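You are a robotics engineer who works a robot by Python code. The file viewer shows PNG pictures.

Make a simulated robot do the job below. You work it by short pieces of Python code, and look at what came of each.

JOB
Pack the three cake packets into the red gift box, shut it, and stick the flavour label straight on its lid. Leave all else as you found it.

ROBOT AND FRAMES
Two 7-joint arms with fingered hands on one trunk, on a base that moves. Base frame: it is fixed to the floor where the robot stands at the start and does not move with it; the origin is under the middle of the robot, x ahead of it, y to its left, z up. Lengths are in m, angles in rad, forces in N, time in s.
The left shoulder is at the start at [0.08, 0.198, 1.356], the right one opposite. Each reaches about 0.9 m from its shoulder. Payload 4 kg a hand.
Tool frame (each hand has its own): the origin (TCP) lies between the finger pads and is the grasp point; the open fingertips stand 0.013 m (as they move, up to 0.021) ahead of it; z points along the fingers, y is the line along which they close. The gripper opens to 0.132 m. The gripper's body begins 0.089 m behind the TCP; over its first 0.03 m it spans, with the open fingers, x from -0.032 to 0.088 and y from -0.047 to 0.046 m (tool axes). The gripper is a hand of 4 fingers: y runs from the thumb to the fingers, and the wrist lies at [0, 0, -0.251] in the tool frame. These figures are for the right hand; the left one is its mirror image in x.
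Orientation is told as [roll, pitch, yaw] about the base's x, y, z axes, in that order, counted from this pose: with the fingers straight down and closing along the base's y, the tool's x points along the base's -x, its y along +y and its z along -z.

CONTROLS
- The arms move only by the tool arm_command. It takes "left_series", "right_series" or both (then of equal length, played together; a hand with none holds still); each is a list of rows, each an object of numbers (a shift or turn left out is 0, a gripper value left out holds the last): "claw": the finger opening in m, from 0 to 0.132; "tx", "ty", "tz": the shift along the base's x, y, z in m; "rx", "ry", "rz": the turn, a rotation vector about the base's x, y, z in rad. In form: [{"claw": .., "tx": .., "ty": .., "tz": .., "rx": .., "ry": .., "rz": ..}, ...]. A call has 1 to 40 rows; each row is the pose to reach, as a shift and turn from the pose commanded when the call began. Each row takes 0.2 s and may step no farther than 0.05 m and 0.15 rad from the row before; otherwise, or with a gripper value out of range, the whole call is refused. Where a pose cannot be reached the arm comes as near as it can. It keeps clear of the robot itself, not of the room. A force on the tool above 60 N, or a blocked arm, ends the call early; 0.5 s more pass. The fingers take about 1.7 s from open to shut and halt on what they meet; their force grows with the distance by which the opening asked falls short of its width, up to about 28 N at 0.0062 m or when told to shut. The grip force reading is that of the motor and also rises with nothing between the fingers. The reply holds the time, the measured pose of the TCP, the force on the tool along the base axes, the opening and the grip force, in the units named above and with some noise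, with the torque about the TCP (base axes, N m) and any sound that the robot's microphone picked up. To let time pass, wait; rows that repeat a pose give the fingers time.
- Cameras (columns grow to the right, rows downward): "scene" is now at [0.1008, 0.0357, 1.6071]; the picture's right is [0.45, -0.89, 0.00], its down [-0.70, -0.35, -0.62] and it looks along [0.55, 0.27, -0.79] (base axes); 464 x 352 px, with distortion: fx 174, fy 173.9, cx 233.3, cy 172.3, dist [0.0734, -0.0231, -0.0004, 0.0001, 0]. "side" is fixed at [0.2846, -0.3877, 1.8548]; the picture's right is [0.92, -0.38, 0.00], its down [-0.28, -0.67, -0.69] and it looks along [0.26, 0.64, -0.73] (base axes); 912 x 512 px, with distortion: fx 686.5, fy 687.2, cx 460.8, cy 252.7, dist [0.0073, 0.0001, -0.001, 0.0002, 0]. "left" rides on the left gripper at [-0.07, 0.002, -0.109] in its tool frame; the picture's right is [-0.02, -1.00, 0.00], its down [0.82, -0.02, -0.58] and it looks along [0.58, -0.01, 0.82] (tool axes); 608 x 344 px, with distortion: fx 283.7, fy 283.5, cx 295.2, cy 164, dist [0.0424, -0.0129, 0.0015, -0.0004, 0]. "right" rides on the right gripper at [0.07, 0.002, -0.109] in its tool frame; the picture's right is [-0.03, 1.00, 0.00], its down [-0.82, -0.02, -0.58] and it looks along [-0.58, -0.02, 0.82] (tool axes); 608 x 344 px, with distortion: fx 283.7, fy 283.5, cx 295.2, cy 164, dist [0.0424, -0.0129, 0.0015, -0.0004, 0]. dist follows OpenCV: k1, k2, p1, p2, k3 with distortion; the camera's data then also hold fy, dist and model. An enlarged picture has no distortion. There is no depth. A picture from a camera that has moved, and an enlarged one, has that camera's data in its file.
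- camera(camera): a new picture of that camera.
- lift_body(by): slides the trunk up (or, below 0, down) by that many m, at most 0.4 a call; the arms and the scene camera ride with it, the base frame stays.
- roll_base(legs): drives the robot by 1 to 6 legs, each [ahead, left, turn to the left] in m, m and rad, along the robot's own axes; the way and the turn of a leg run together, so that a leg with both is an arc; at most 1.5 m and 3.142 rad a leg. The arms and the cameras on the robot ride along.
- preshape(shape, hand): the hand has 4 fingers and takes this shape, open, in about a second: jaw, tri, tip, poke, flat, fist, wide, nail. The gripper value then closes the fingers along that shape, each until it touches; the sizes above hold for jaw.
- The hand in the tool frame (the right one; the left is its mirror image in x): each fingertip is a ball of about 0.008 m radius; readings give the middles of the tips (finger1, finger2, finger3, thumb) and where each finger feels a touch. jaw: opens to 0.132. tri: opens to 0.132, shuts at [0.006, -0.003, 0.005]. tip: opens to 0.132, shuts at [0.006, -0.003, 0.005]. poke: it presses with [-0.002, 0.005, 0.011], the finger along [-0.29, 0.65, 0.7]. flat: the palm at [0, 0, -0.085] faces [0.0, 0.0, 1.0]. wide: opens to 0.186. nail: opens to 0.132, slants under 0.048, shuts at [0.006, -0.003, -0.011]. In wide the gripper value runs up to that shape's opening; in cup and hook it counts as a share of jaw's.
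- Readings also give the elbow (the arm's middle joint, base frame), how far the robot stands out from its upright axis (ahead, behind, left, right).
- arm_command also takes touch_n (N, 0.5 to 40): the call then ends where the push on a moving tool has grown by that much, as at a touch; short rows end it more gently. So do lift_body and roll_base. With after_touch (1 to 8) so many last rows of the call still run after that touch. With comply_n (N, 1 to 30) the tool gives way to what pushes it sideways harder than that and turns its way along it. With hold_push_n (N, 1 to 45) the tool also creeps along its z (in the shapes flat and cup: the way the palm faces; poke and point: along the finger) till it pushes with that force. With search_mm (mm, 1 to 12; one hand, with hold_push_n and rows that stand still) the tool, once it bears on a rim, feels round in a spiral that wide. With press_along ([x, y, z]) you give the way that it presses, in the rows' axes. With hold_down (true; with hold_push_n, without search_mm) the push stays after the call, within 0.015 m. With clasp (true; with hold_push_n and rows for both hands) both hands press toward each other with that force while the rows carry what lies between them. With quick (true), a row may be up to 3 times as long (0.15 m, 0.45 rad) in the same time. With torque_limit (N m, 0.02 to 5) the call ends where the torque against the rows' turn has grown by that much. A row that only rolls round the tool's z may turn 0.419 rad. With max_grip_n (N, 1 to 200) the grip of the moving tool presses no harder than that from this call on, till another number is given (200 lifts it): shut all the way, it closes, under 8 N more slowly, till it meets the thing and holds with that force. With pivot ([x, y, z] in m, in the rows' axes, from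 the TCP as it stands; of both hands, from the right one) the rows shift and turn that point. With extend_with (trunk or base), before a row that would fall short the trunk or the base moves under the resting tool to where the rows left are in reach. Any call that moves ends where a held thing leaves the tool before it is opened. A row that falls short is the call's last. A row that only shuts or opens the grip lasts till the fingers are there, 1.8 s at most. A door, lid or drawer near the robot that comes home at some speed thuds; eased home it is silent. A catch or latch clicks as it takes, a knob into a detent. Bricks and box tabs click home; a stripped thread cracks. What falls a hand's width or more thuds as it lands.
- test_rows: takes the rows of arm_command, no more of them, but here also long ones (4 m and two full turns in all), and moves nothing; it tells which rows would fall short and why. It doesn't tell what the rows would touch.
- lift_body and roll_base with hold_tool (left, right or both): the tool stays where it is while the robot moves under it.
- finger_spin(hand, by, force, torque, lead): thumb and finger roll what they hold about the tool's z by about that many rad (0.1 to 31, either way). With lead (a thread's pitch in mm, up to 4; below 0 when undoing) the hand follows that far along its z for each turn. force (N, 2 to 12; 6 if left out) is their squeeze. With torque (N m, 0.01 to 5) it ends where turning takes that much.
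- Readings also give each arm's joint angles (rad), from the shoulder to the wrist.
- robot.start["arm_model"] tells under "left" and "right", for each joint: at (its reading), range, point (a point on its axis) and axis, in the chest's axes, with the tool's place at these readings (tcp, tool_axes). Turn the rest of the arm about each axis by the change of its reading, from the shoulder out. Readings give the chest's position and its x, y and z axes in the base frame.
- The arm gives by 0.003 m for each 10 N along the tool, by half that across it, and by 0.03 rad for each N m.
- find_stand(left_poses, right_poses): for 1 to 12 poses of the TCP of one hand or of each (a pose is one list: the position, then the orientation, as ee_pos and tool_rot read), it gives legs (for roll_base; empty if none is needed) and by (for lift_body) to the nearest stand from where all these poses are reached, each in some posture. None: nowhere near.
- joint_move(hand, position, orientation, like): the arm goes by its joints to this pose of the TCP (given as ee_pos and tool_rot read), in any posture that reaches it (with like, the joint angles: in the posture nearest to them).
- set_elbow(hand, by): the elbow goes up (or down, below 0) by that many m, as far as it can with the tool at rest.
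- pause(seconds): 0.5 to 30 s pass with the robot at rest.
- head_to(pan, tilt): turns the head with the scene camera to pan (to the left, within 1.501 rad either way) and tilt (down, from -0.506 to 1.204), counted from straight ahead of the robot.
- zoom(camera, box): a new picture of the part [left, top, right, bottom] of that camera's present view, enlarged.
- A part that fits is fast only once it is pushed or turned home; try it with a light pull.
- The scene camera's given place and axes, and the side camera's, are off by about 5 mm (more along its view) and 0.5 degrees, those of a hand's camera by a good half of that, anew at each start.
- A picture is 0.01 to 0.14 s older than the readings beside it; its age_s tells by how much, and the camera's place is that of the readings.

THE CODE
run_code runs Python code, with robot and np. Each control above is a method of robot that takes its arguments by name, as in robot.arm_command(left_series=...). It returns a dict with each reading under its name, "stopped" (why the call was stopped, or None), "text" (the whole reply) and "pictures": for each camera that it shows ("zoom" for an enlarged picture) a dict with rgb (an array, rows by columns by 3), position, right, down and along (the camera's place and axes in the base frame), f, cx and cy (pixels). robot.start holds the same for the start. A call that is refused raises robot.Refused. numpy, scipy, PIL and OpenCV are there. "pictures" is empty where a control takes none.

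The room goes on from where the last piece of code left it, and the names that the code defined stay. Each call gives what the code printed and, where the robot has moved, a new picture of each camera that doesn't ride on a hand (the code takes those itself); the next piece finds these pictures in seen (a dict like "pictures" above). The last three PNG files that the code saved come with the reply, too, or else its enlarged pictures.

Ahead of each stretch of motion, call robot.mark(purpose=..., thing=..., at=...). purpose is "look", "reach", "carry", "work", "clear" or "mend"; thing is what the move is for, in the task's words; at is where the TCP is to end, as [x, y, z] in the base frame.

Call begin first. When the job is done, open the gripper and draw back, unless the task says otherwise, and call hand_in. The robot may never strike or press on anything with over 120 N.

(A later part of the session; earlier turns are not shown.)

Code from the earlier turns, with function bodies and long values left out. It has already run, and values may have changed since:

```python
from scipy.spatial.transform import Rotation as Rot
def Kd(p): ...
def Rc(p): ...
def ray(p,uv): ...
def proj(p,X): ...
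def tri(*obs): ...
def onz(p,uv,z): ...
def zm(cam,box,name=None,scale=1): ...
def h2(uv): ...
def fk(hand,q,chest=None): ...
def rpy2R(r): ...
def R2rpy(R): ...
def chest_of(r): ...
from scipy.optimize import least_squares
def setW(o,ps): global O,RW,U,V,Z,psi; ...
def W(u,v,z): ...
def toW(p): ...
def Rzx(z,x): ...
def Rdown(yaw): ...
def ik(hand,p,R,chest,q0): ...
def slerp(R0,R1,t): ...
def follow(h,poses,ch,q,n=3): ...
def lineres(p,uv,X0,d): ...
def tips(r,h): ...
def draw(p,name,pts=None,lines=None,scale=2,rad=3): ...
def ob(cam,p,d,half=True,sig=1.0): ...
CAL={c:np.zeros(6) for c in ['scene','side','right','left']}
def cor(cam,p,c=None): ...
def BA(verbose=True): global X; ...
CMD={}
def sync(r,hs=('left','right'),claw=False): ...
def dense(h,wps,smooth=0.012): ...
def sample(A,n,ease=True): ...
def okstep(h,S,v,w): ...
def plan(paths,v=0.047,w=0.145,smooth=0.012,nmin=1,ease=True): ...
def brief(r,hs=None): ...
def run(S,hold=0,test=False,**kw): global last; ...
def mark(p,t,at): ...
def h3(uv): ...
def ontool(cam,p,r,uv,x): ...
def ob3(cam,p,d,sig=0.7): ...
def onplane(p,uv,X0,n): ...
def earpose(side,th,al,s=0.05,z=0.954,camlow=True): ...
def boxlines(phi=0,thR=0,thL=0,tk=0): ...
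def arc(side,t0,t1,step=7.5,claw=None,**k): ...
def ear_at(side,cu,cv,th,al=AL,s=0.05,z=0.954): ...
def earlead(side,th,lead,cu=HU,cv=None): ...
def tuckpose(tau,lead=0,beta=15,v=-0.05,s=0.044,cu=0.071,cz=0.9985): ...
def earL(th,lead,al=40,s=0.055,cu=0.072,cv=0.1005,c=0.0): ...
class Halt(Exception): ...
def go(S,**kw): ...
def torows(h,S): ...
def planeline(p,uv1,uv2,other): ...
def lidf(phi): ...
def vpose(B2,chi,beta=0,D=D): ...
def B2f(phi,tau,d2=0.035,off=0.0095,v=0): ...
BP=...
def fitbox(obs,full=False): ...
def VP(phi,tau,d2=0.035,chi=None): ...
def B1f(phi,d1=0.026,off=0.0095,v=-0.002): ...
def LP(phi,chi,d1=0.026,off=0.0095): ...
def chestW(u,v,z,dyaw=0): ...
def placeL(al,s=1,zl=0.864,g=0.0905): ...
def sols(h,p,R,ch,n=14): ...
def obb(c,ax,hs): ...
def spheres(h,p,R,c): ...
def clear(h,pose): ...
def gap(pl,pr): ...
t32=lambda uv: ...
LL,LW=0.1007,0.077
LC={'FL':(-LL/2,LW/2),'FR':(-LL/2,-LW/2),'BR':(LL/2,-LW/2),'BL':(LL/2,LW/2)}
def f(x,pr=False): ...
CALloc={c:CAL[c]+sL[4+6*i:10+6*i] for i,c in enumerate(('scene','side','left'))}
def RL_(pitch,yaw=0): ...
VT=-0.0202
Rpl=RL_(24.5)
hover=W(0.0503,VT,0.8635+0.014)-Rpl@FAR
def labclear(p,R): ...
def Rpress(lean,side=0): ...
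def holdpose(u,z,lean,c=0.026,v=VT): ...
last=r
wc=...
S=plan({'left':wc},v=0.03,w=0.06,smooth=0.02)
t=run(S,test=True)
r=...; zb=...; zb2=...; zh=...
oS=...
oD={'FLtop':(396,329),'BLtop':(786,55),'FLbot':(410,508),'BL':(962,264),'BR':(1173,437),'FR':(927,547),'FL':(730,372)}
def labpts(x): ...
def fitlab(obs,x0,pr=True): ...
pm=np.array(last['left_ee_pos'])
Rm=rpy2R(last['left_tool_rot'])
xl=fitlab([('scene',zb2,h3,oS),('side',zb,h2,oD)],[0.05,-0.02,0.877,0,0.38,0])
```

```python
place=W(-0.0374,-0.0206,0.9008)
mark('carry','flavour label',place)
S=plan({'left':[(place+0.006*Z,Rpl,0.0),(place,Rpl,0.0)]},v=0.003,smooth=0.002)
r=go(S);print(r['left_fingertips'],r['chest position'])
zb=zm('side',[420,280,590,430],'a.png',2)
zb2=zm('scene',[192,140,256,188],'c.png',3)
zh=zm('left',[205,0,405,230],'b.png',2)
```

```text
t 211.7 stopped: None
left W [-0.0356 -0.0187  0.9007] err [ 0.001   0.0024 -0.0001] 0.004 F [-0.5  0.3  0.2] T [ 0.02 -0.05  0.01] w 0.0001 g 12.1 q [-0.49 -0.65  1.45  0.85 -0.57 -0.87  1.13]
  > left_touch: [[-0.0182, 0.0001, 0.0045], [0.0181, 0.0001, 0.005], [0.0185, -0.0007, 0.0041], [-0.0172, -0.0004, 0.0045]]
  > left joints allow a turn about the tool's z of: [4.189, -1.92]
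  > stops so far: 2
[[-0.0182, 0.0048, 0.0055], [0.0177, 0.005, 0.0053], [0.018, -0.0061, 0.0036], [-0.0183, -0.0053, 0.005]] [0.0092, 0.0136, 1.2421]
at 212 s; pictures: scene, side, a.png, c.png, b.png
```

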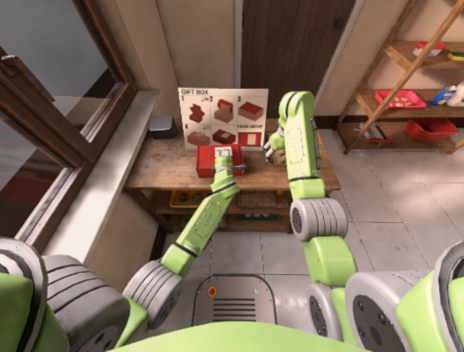

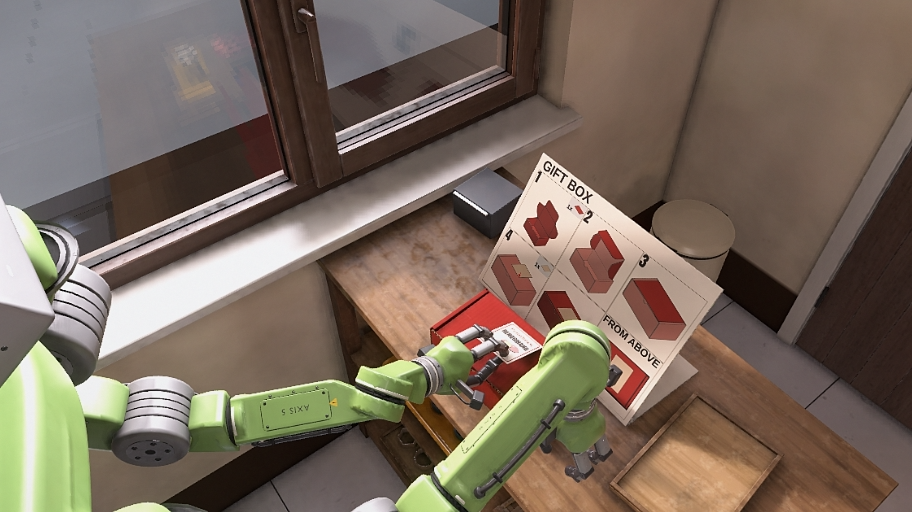

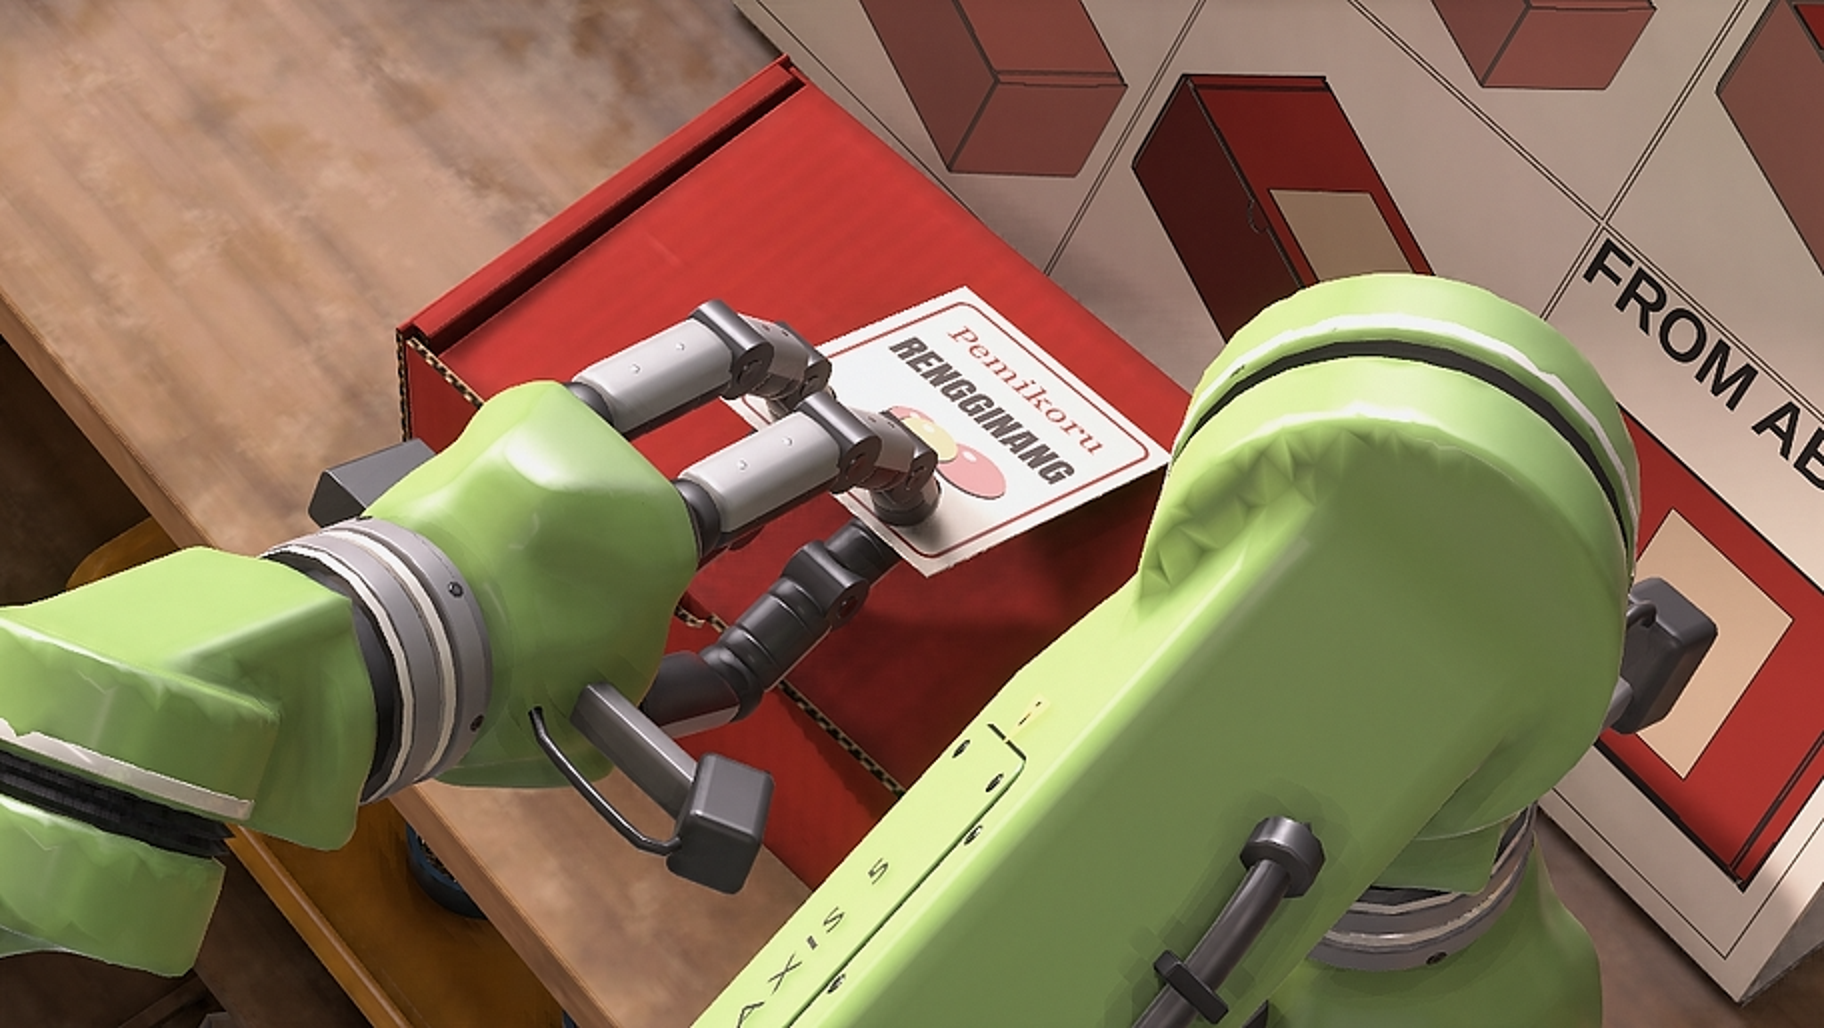

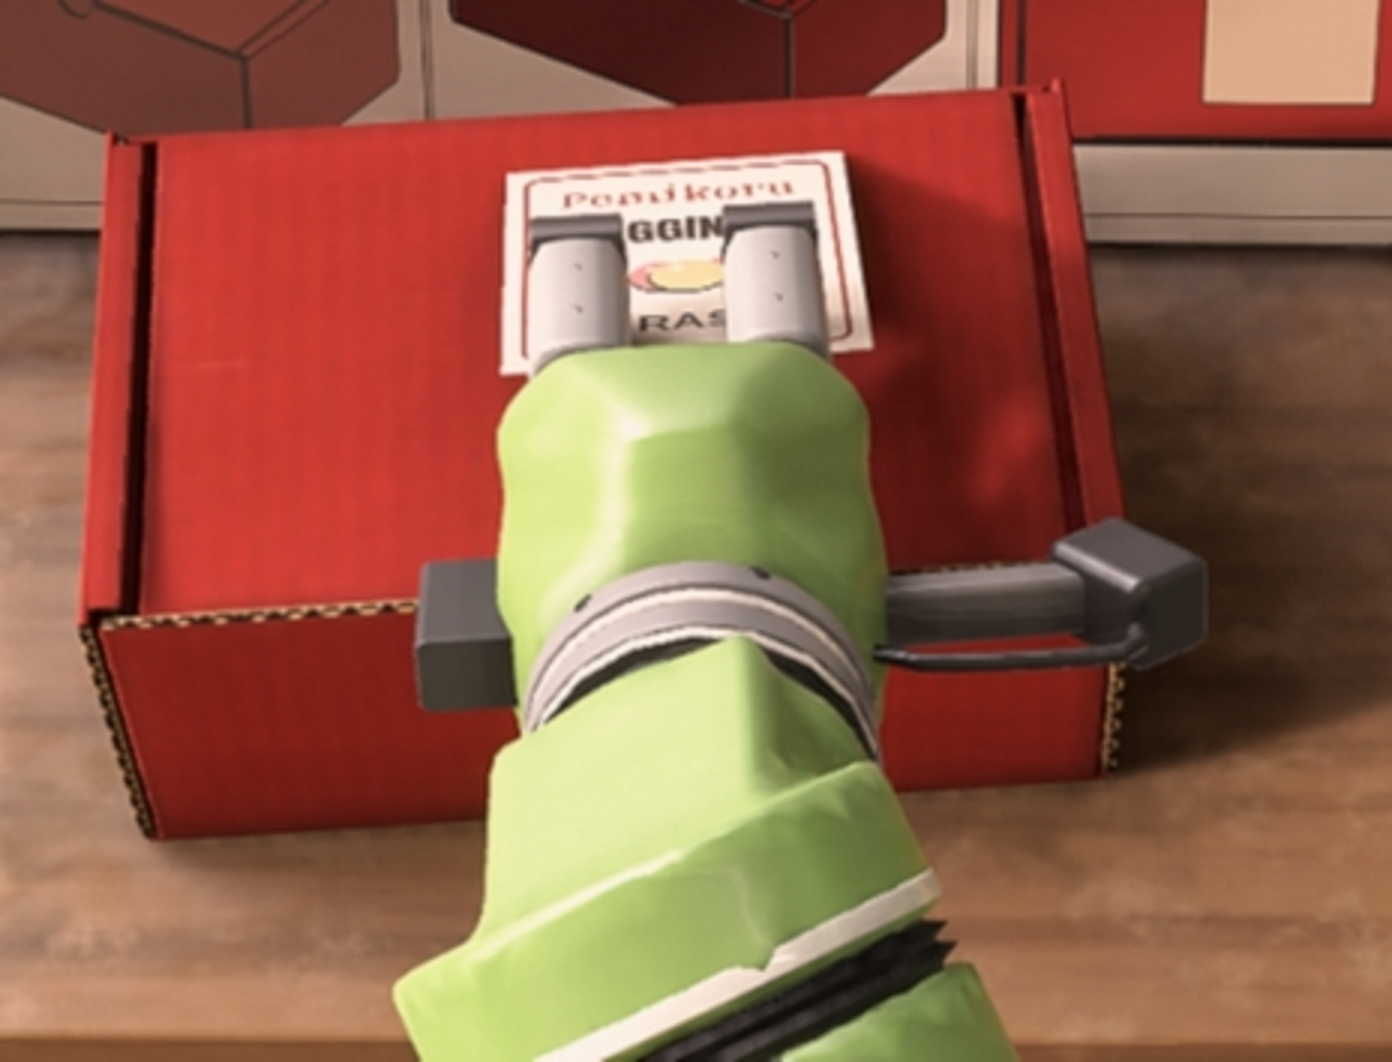

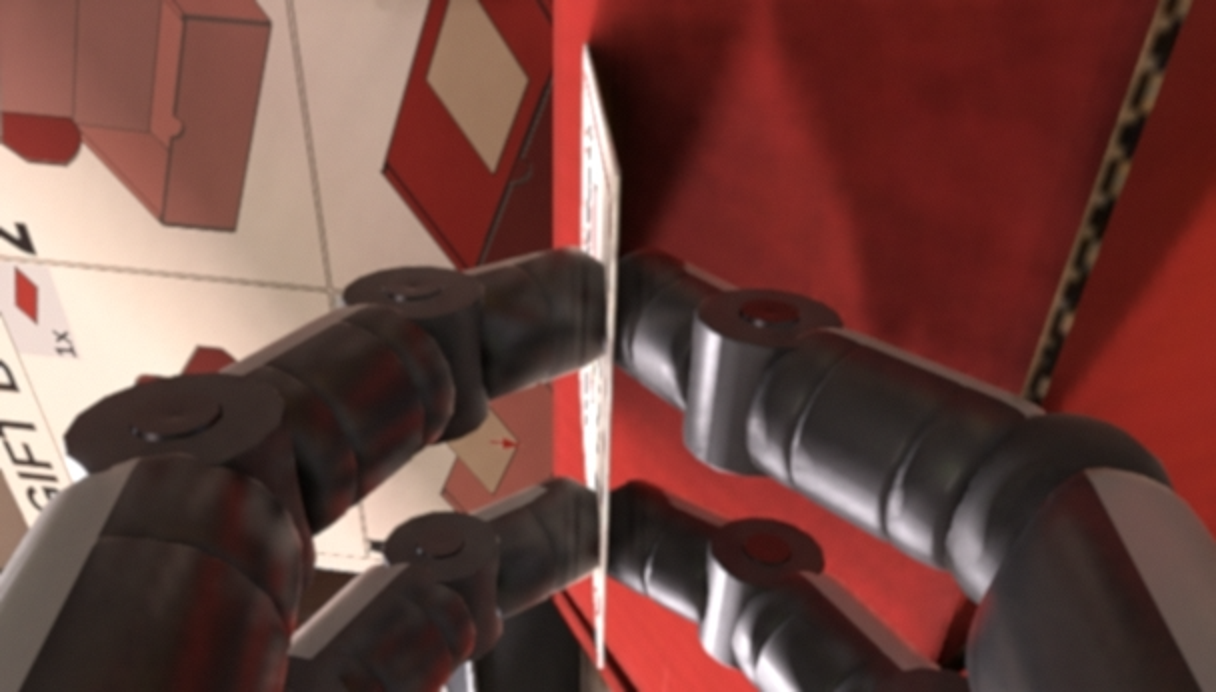

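```python
oS.update(BL=(507,173),BR=(844,152),FR=(874,349),FL=(500,374));oD.update(BL=(964,286),BR=(1174,460),FR=(928,576))
xl=fitlab([('scene',zb2,h3,oS),('side',zb,h2,oD)],[0.05,-0.02,0.865,0,0.38,0])
q=cor('scene',zb2)
for k in ('BL','BR','BLtop','BRtop','FLtop'): print(k,toW(onz(q,h3(oS[k]),0.8645)))
sync(last,['right'])
ch=chest_of(last);qR=np.array(last['right_joint angles']);qL=np.array(last['left_joint angles'])
CR=0.028
hp=holdpose(0.037,0.8795,15,CR,v=-0.0195)
pre_h=(hp[0]+0.012*Z,hp[1],CR)
wr=[(W(0.02,-0.17,0.945),Rpress(13),CR),(W(0.05,-0.07,0.925),Rpress(15),CR),(hp[0]+0.025*Z-0.008*V,hp[1],CR),pre_h]
S=plan({'right':wr},v=0.03,smooth=0.015)
F=follow('right',[a[:2] for a in S['right']],ch,qR,n=2)
PL=fk('left',qL,ch)[2]
def seg(a,b,n=12): return np.linspace(a,b,n)
LA=np.r_[seg(PL[3],PL[5]),seg(PL[5],CMD['left'][0]-0.1*Rpl[:,2])]
for a,f_ in zip(S['right'],F):
    PR=fk('right',f_[0],ch)[2];RA=np.r_[seg(PR[2],PR[3]),seg(PR[3],PR[5])]
    print(toW(a[0]).round(3),f_[0].round(2),round(f_[2],2),min(clear('right',a).items(),key=lambda x:x[1]),gap(CMD['left'],a),np.linalg.norm(LA[:,None]-RA[None],axis=2).min().round(3))
run(S,test=True)
```

```text
scene BLtop 0.5; scene BRtop 0.7; scene FLtop 1.2; scene FLbot 1.0; scene FRbot 1.5; scene BL 0.4; scene BR 0.2; scene FR 0.2; scene FL 0.4; side FLtop 1.4; side BLtop 1.8; side FLbot 0.5; side BL 0.3; side BR 0.5; side FR 0.3; 
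far edge [ 0.0519 -0.019   0.8621] yaw,pitch,roll [ 0.18 23.01 -0.25]
BL [0.0505 0.019  0.8645]
BR [ 0.051  -0.0575  0.8645]
BLtop [0.0705 0.1094 0.8645]
BRtop [ 0.0707 -0.1086  0.8645]
FLtop [-0.0701  0.1093  0.8645]
[-0.087 -0.231  0.941] [-0.07  0.08  1.37  0.56  2.2   2.44 -2.51] 0.0 ('box', 0.114) 0.068 0.244
[-0.061 -0.216  0.942] [-0.1   0.19  1.26  0.55  2.24  2.38 -2.44] 0.0 ('box', 0.101) 0.065 0.235
[-0.036 -0.202  0.943] [-0.12  0.3   1.15  0.54  2.29  2.31 -2.37] 0.0 ('box', 0.091) 0.071 0.226
[-0.011 -0.187  0.944] [-0.15  0.42  1.03  0.53  2.33  2.23 -2.3 ] 0.0 ('box', 0.082) 0.083 0.219
[ 0.013 -0.171  0.944] [-0.18  0.53  0.92  0.51  2.38  2.15 -2.22] 0.0 ('box', 0.073) 0.076 0.213
[ 0.026 -0.148  0.941] [-0.22  0.6   0.83  0.49  2.4   2.08 -2.15] 0.0 ('box', 0.06) 0.064 0.202
[ 0.035 -0.121  0.935] [-0.26  0.66  0.75  0.48  2.42  2.03 -2.07] 0.0 ('box', 0.053) 0.051 0.191
[ 0.043 -0.094  0.93 ] [-0.3   0.73  0.66  0.46  2.44  1.96 -2.  ] 0.0 ('box', 0.047) 0.044 0.18
[ 0.049 -0.067  0.924] [-0.35  0.81  0.57  0.44  2.46  1.9  -1.92] 0.0 ('box', 0.041) 0.044 0.172
[ 0.052 -0.04   0.916] [-0.39  0.88  0.47  0.41  2.48  1.84 -1.85] 0.0 ('box', 0.033) 0.044 0.165
[ 0.053 -0.026  0.907] [-0.41  0.93  0.41  0.4   2.5   1.79 -1.8 ] 0.0 ('box', 0.024) 0.043 0.16
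[ 0.053 -0.019  0.901] [-0.42  0.95  0.37  0.39  2.51  1.76 -1.78] 0.0 ('box', 0.018) 0.04 0.158
12 rows; every row is in reach
right fingertips at the last pose, as now bent (base frame): [[0.702, 0.233, 0.9], [0.669, 0.222, 0.891], [0.654, 0.265, 0.89], [0.688, 0.277, 0.9]]
at 212 s; pictures: scene, side
```

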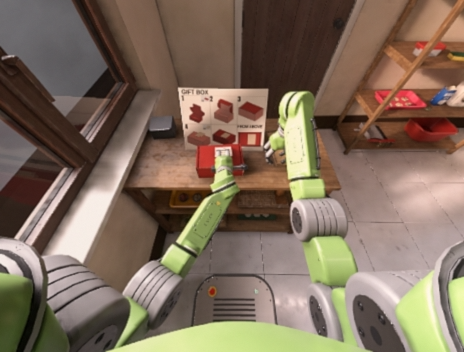

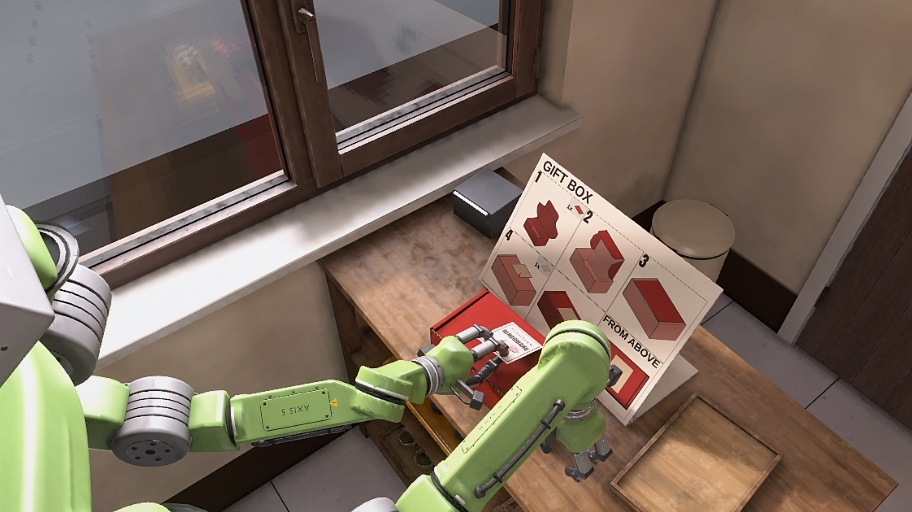

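```python
CR=CMD['right'][2]
hp=holdpose(0.037,0.8795,15,CR,v=-0.0195)
pre_h=(hp[0]+0.010*Z,hp[1],CR)
wr=[(W(0.02,-0.17,0.945),Rpress(13),CR),(W(0.05,-0.07,0.925),Rpress(15),CR),(hp[0]+0.025*Z-0.008*V,hp[1],CR),pre_h]
mark('reach','flavour label',hp[0])
S=plan({'right':wr},v=0.03,smooth=0.015)
r=go(S);print([toW(t) for t in tips(r,'right')]);brief(r,['left'])
pr=robot.camera(camera='right')['pictures']['right']
draw(cor('right',pr),'b.png',lines=[[labpts(xl)[k] for k in('FL','FR','BR','BL','FL')],boxlines()[4]])
zb=zm('side',[440,280,590,400],'a.png',1)
```

```text
t 215.3 stopped: None
right W [ 0.0542 -0.0177  0.8984] err [ 0.0004  0.0021 -0.0006] 0.004 F [0.2 0.3 0. ] T [ 0.01  0.02 -0.03] w 0.0303 g 0.0 q [-0.42  0.94  0.37  0.4   2.51  1.77 -1.78]
  > left_touch: [[-0.0183, 0.0002, 0.005], [0.0184, 0.0003, 0.0049], [0.0187, -0.0013, 0.0041], [-0.0181, 0.0005, 0.0036]]
  > right joints allow a turn about the tool's z of: [4.712, -1.222]
  > stops so far: 2
[array([ 0.0726, -0.041 ,  0.8982]), array([ 0.0385, -0.0406,  0.8893]), array([0.0382, 0.0053, 0.8876]), array([0.0736, 0.0051, 0.898 ])]
t 215.3 stopped: None
left W [-0.0352 -0.0184  0.9   ] err [ 0.0013  0.0028 -0.0008] 0.003 F [-0.2 -0.3 -0.1] T [-0.   -0.03  0.01] w 0.0001 g 12.3 q [-0.49 -0.65  1.45  0.85 -0.57 -0.87  1.13]
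  > left_touch: [[-0.0183, 0.0002, 0.005], [0.0184, 0.0003, 0.0049], [0.0187, -0.0013, 0.0041], [-0.0181, 0.0005, 0.0036]]
  > right joints allow a turn about the tool's z of: [4.712, -1.222]
  > stops so far: 2
at 215 s; pictures: scene, side, b.png, a.png
```

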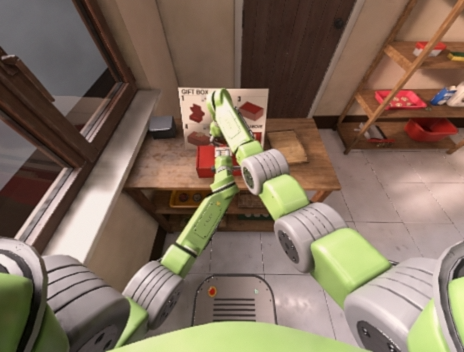

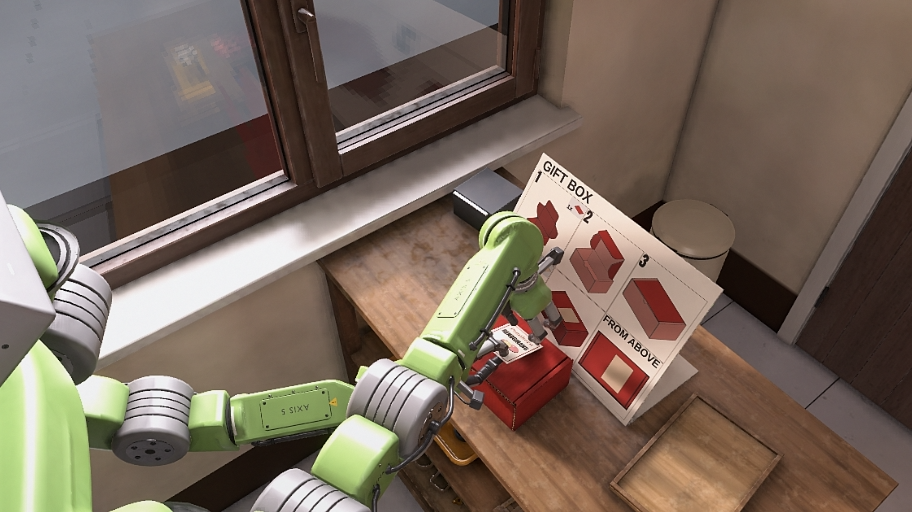

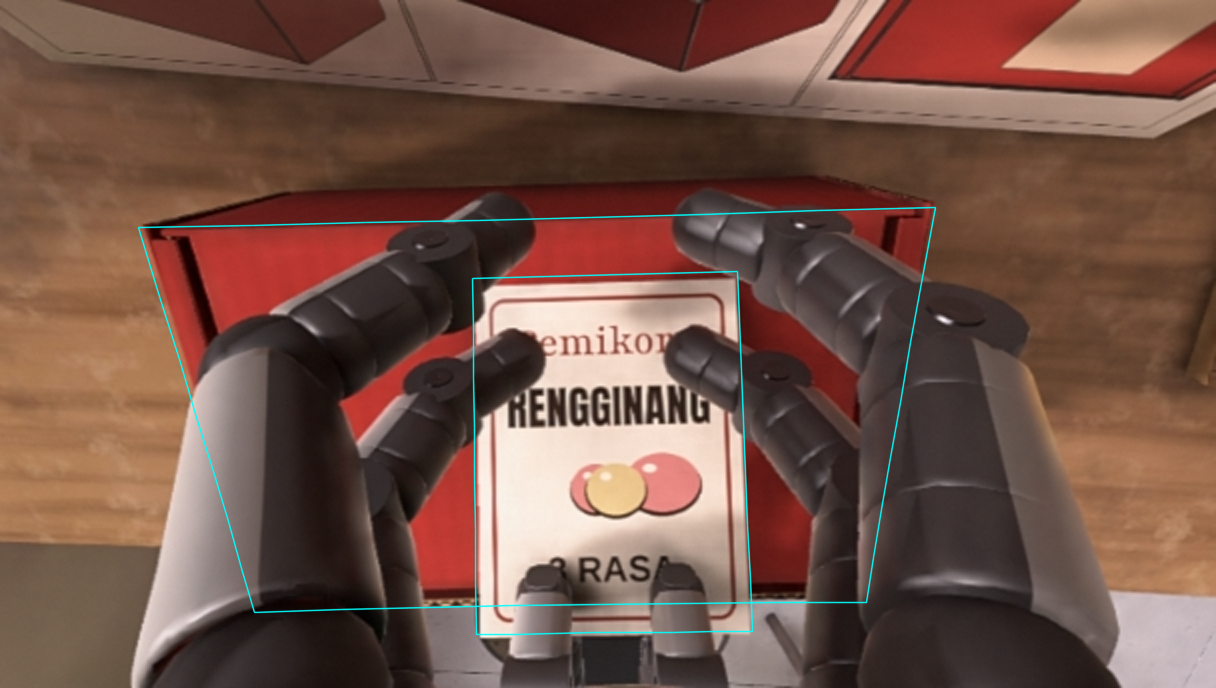

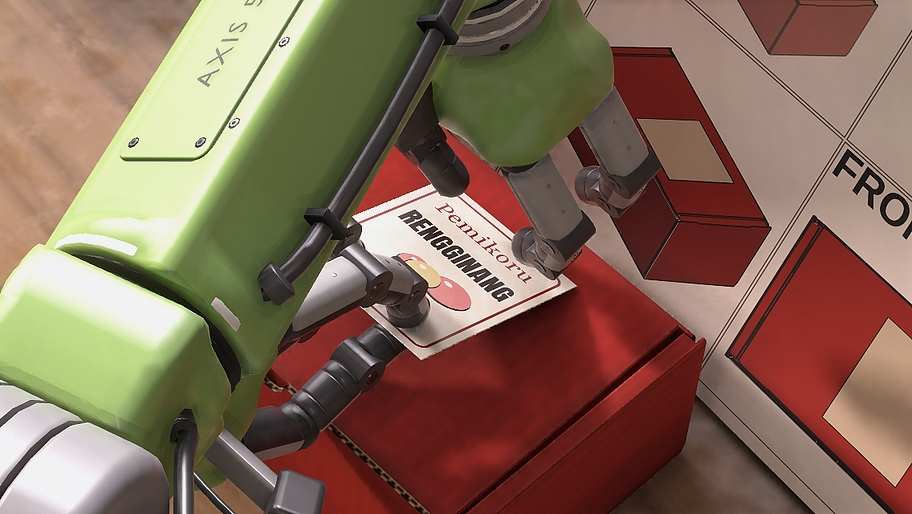

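```python
p,R,c=CMD['right']
mark('work','flavour label',hp[0])
r=run({'right':[(p-Z*0.002*k-U*0.0003*k,R,c) for k in range(1,6)]},touch_n=1.5)
p,R,c=CMD['right']
try:
    r=run({'right':[(p,R,c)]*6},hold_push_n=3,hold_down=True,press_along=[0,0,-1])
except robot.Refused as e:
    print('refused',e)
print([toW(t) for t in tips(r,'right')]);brief(r,['left'])
pr=robot.camera(camera='right')['pictures']['right']
draw(cor('right',pr),'b.png',lines=[[labpts(xl)[k] for k in('FL','FR','BR','BL','FL')],boxlines()[4]])
zb=zm('side',[440,280,590,400],'a.png',1)
zh=zm('left',[205,0,405,230],'c.png',1)
```

```text
t 216.9 stopped: stopped in row 5 (right hand): the force on the tool changed by as much as was asked; the commanded pose now lies on the row's line, as far along as the tool got
right W [ 0.0515 -0.019   0.8909] err [-0.0002  0.0004  0.0019] 0.005 F [ 0.1 -0.3  1.1] T [-0.05 -0.02  0.01] w 0.0303 g 0.1 q [-0.42  0.94  0.36  0.41  2.51  1.75 -1.77]
  > left_touch: [[-0.018, 0.0, 0.0044], [0.0178, 0.0001, 0.0052], [0.0175, -0.0012, 0.004], [-0.0175, 0.0002, 0.0034]]
  > right_touch: [-, [-0.0229, 0.0227, 0.0153], -, -]
  > right joints allow a turn about the tool's z of: [4.712, -1.222]
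  > stops so far: 2
  > stopped in row 5 (right hand): the force on the tool changed by as much as was asked; the commanded pose now lies on the row's line, as far along as the tool got
t 218.3 stopped: None
right W [ 0.0515 -0.0188  0.8905] err [-0.0001  0.0002 -0.0004] 0.002 F [1.6 0.7 2.7] T [0.03 0.04 0.  ] w 0.0305 g 0.1 q [-0.42  0.93  0.36  0.41  2.52  1.75 -1.77]
  > left_mean force: [-0.36, -0.17, -0.18]
  > left_touch: [[-0.018, -0.0004, 0.0053], [0.0182, -0.0002, 0.0043], [0.0178, -0.0016, 0.0045], [-0.0174, -0.0018, 0.0047]]
  > right_mean force: [1.07, 0.47, 2.45]
  > right_still pressing with: 3
  > right_touch: [-, [-0.0229, 0.0229, 0.0139], [-0.0227, -0.0216, 0.0148], -]
  > right joints allow a turn about the tool's z of: [4.712, -1.222]
  > stops so far: 2
[array([ 0.0699, -0.042 ,  0.8903]), array([ 0.0358, -0.0417,  0.8814]), array([0.0354, 0.0047, 0.881 ]), array([0.0709, 0.0041, 0.8901])]
t 218.3 stopped: None
left W [-0.0354 -0.0185  0.9   ] err [ 0.0011  0.0027 -0.0008] 0.004 F [ 0.3 -0.5 -1.3] T [ 0.04 -0.03  0.01] w 0.0001 g 12.1 q [-0.49 -0.65  1.45  0.85 -0.57 -0.87  1.13]
  > left_mean force: [-0.36, -0.17, -0.18]
  > left_touch: [[-0.018, -0.0004, 0.0053], [0.0182, -0.0002, 0.0043], [0.0178, -0.0016, 0.0045], [-0.0174, -0.0018, 0.0047]]
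  > right_mean force: [1.07, 0.47, 2.45]
  > right_still pressing with: 3
  > right_touch: [-, [-0.0229, 0.0229, 0.0139], [-0.0227, -0.0216, 0.0148], -]
  > right joints allow a turn about the tool's z of: [4.712, -1.222]
  > stops so far: 2
at 218 s; pictures: scene, side, b.png, a.png, c.png
```

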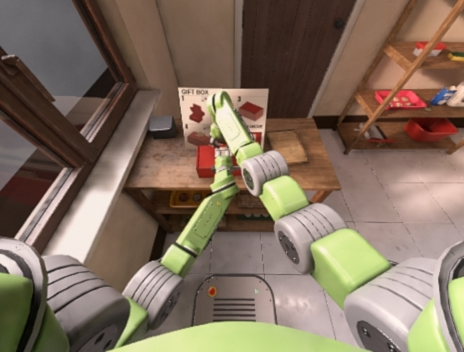

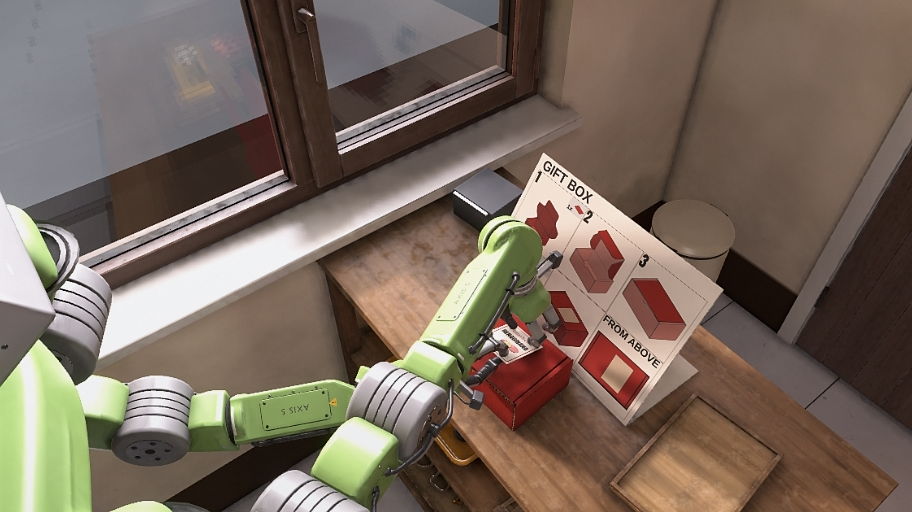

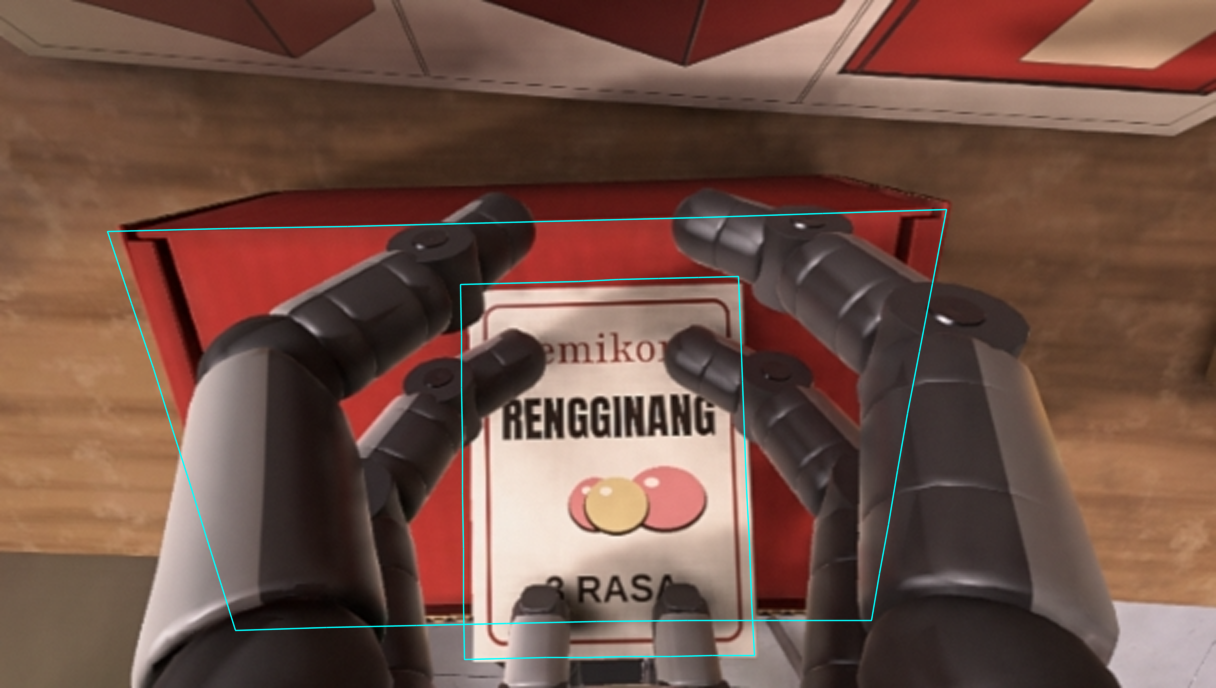

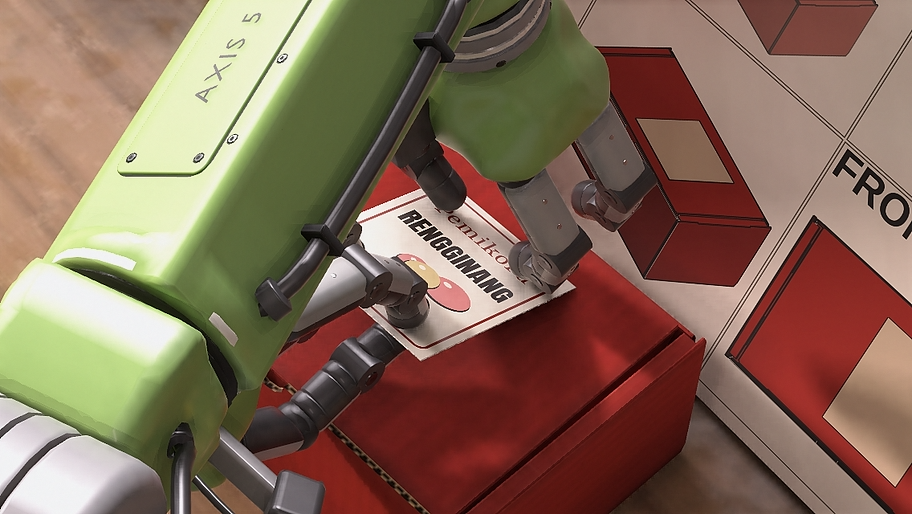

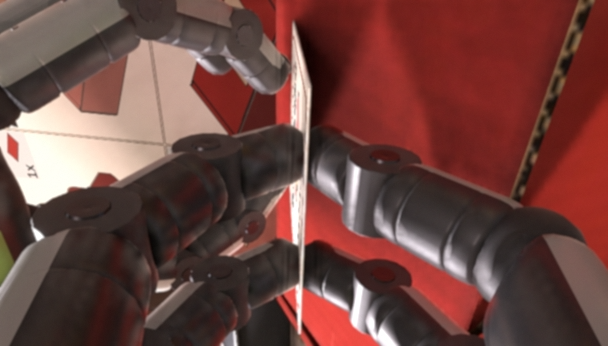

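```python
p,R,c=CMD['left']
endL=p-0.04*U+0.002*Z
mark('clear','flavour label',endL)
rows=[(p,R,0.007)]+[(p-U*d,R,0.007) for d in (0.002,0.005,0.008,0.011,0.014,0.017,0.020,0.024,0.029,0.035)]+[(endL,R,0.007)]
r=run({'left':rows})
print([toW(t) for t in tips(r,'right')]);brief(r,['right'])
pr=robot.camera(camera='right')['pictures']['right']
tgt=[W(a,VT+b,0.8635) for a,b in (LC[k] for k in('FL','FR','BR','BL','FL'))]
draw(cor('right',pr),'b.png',lines=[tgt,boxlines()[4]])
zb=zm('side',[440,280,590,400],'a.png',1)
zh=zm('left',[205,0,505,300],'c.png',2)
```

```text
t 222.8 stopped: None
left W [-0.0761 -0.0184  0.9026] err [ 0.0005  0.0025 -0.0002] 0.003 F [-0.1  0.7  0. ] T [ 0.01 -0.03  0.03] w 0.007 g 0.1 q [-0.56 -0.81  1.48  0.99 -0.6  -0.94  1.21]
  > right_still pressing with: 3
  > right_touch: [-, [-0.022, 0.0218, 0.0147], [-0.0231, -0.0222, 0.0144], -]
  > left joints allow a turn about the tool's z of: [4.189, -1.92]
  > stops so far: 2
[array([ 0.0705, -0.0416,  0.8832]), array([ 0.0364, -0.0413,  0.8743]), array([0.036 , 0.0051, 0.8739]), array([0.0715, 0.0045, 0.883 ])]
t 222.8 stopped: None
right W [ 0.0521 -0.0183  0.8834] err [ 0.0004  0.0006 -0.0071] 0.0 F [1.1 0.4 1.9] T [ 0.    0.03 -0.03] w 0.0301 g 0.0 q [-0.42  0.94  0.33  0.41  2.53  1.73 -1.76]
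  > right_still pressing with: 3
  > right_touch: [-, [-0.022, 0.0218, 0.0147], [-0.0231, -0.0222, 0.0144], -]
  > left joints allow a turn about the tool's z of: [4.189, -1.92]
  > stops so far: 2
at 223 s; pictures: scene, side, b.png, a.png, c.png
```

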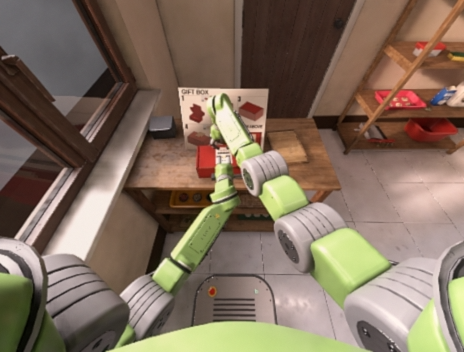

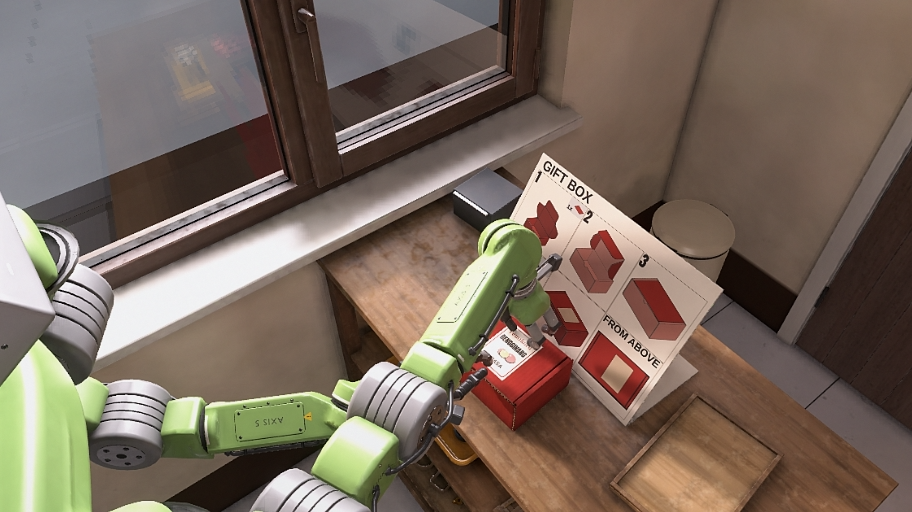

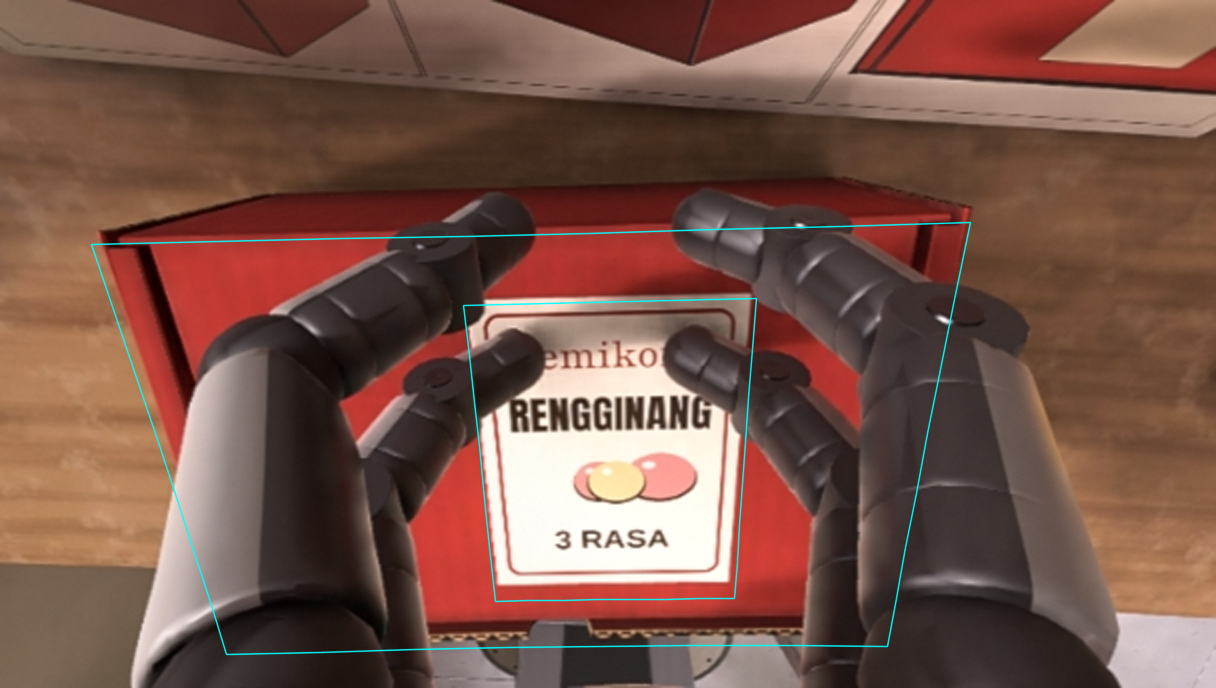

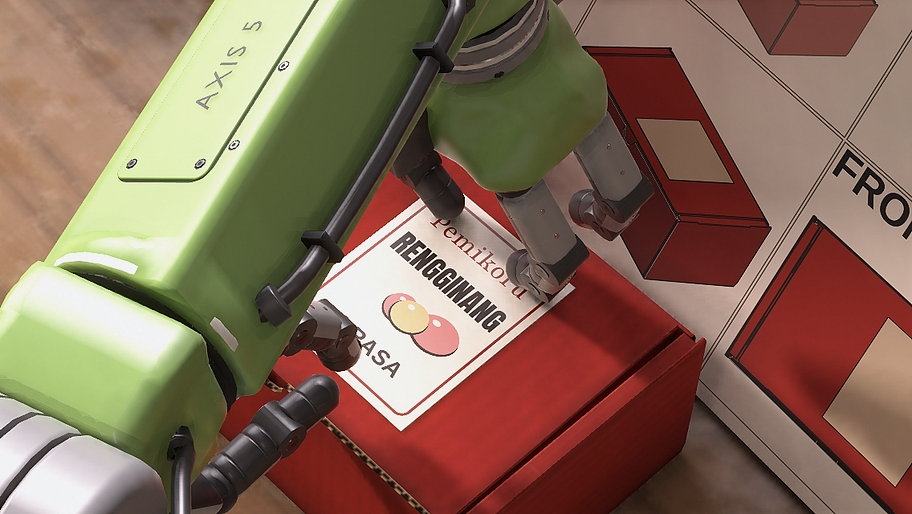

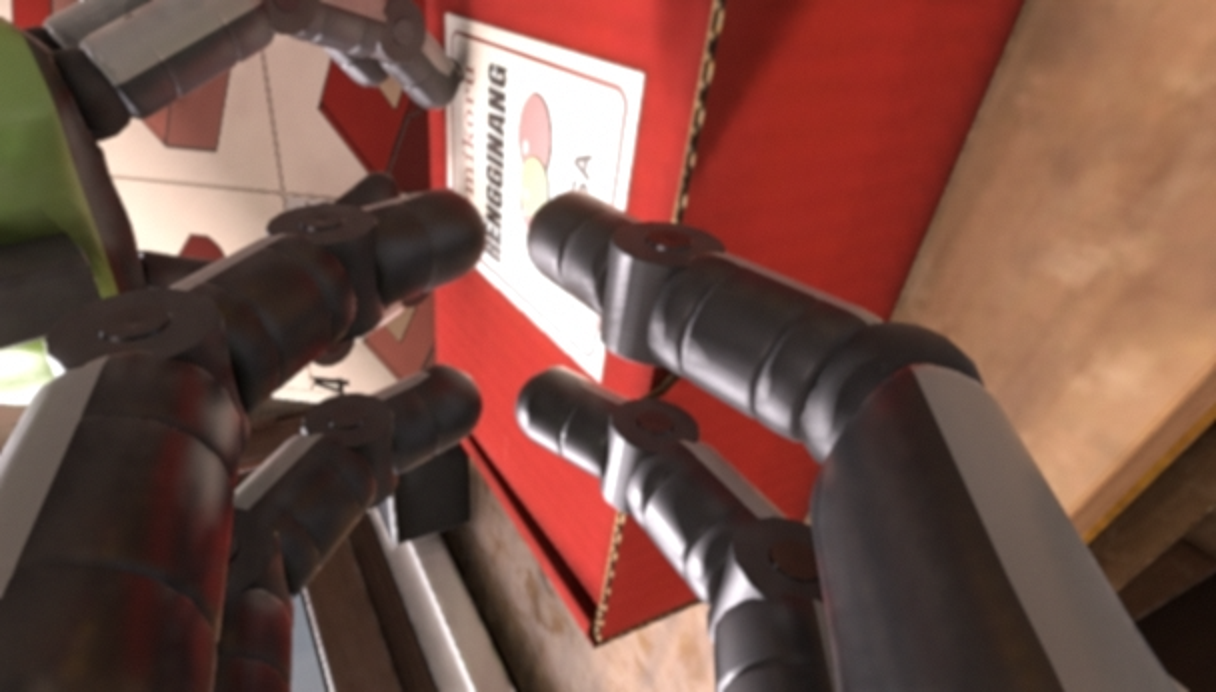

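```python
ch=chest_of(last);qL=np.array(last['left_joint angles'])
parkL=W(-0.01,0.25,0.95)
wl=[(W(-0.078,0.02,0.925),RL_(24,4),0.007),(W(-0.055,0.12,0.945),RL_(23,10),0.03),(parkL,RL_(22,14),0.09)]
S=plan({'left':wl},v=0.035,smooth=0.02)
F=follow('left',[a[:2] for a in S['left']],ch,qL,n=2)
ok=True
for a,f_ in zip(S['left'],F):
    cl=min(clear('left',a).items(),key=lambda x:x[1]);g=gap(a,CMD['right']);ok&=cl[1]>0.005 and g>0.03
    print(toW(a[0]).round(3),f_[0].round(2),cl,g)
t=run(S,test=True)
if ok and 'every row is in reach' in t['text']:
    mark('clear','flavour label',parkL);r=run(S);brief(r,['right'])
zb=zm('side',[470,310,560,390],'a.png',2)
```

```text
[-0.077 -0.006  0.911] [-0.54 -0.84  1.5   1.02 -0.59 -0.95  1.21] ('box', 0.026) 0.057
[-0.076  0.024  0.924] [-0.48 -0.9   1.53  1.07 -0.57 -0.96  1.18] ('box', 0.037) 0.05
[-0.07   0.056  0.932] [-0.4  -0.94  1.55  1.1  -0.55 -0.93  1.12] ('box', 0.04) 0.05
[-0.062  0.088  0.939] [-0.32 -0.97  1.57  1.11 -0.51 -0.89  1.06] ('box', 0.04) 0.06
[-0.054  0.121  0.944] [-0.23 -0.98  1.59  1.11 -0.47 -0.84  0.97] ('box', 0.039) 0.079
[-0.044  0.153  0.946] [-0.13 -0.97  1.61  1.09 -0.41 -0.78  0.87] ('box', 0.039) 0.098
[-0.032  0.185  0.948] [-0.03 -0.94  1.62  1.04 -0.33 -0.72  0.74] ('box', 0.055) 0.106
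[-0.021  0.218  0.949] [ 0.07 -0.9   1.63  0.98 -0.24 -0.67  0.62] ('box', 0.077) 0.118
[-0.014  0.239  0.95 ] [ 0.13 -0.86  1.63  0.94 -0.17 -0.65  0.53] ('box', 0.094) 0.129
[-0.01  0.25  0.95] [ 0.15 -0.84  1.63  0.92 -0.14 -0.64  0.49] ('table', 0.1) 0.136
10 rows; every row is in reach
left fingertips at the last pose, as now bent (base frame): [[0.547, 0.472, 0.958], [0.528, 0.503, 0.958], [0.521, 0.498, 0.938], [0.54, 0.468, 0.938]]
t 225.4 stopped: stopped in row 10 (left hand): the arm was blocked (arm near the robot's body); the commanded pose is now the measured one
left W [-0.0178  0.2249  0.9506] err [ 0.0009 -0.0263  0.0006] 0.021 F [ 0.  -0.9 -0.4] T [ 0.02 -0.01  0.01] w 0.0866 g 0.0 q [ 0.09 -0.88  1.6   1.01 -0.19 -0.68  0.57]
  > right_still pressing with: 3
  > right_touch: [-, [-0.0236, 0.0212, 0.0155], [-0.0229, -0.0228, 0.0148], -]
  > left joints allow a turn about the tool's z of: [3.491, -2.443]
  > stops so far: 3
  > stopped in row 10 (left hand): the arm was blocked (arm near the robot's body); the commanded pose is now the measured one
t 225.4 stopped: stopped in row 10 (left hand): the arm was blocked (arm near the robot's body); the commanded pose is now the measured one
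right W [ 0.0516 -0.0186  0.8834] err [ 0.0001  0.0002 -0.0071] 0.003 F [-1.2  0.7  3.9] T [0.01 0.06 0.  ] w 0.03 g 0.0 q [-0.42  0.95  0.33  0.41  2.52  1.73 -1.76]
  > right_still pressing with: 3
  > right_touch: [-, [-0.0236, 0.0212, 0.0155], [-0.0229, -0.0228, 0.0148], -]
  > left joints allow a turn about the tool's z of: [3.491, -2.443]
  > stops so far: 3
  > stopped in row 10 (left hand): the arm was blocked (arm near the robot's body); the commanded pose is now the measured one
at 225 s; pictures: scene, side, a.png
```

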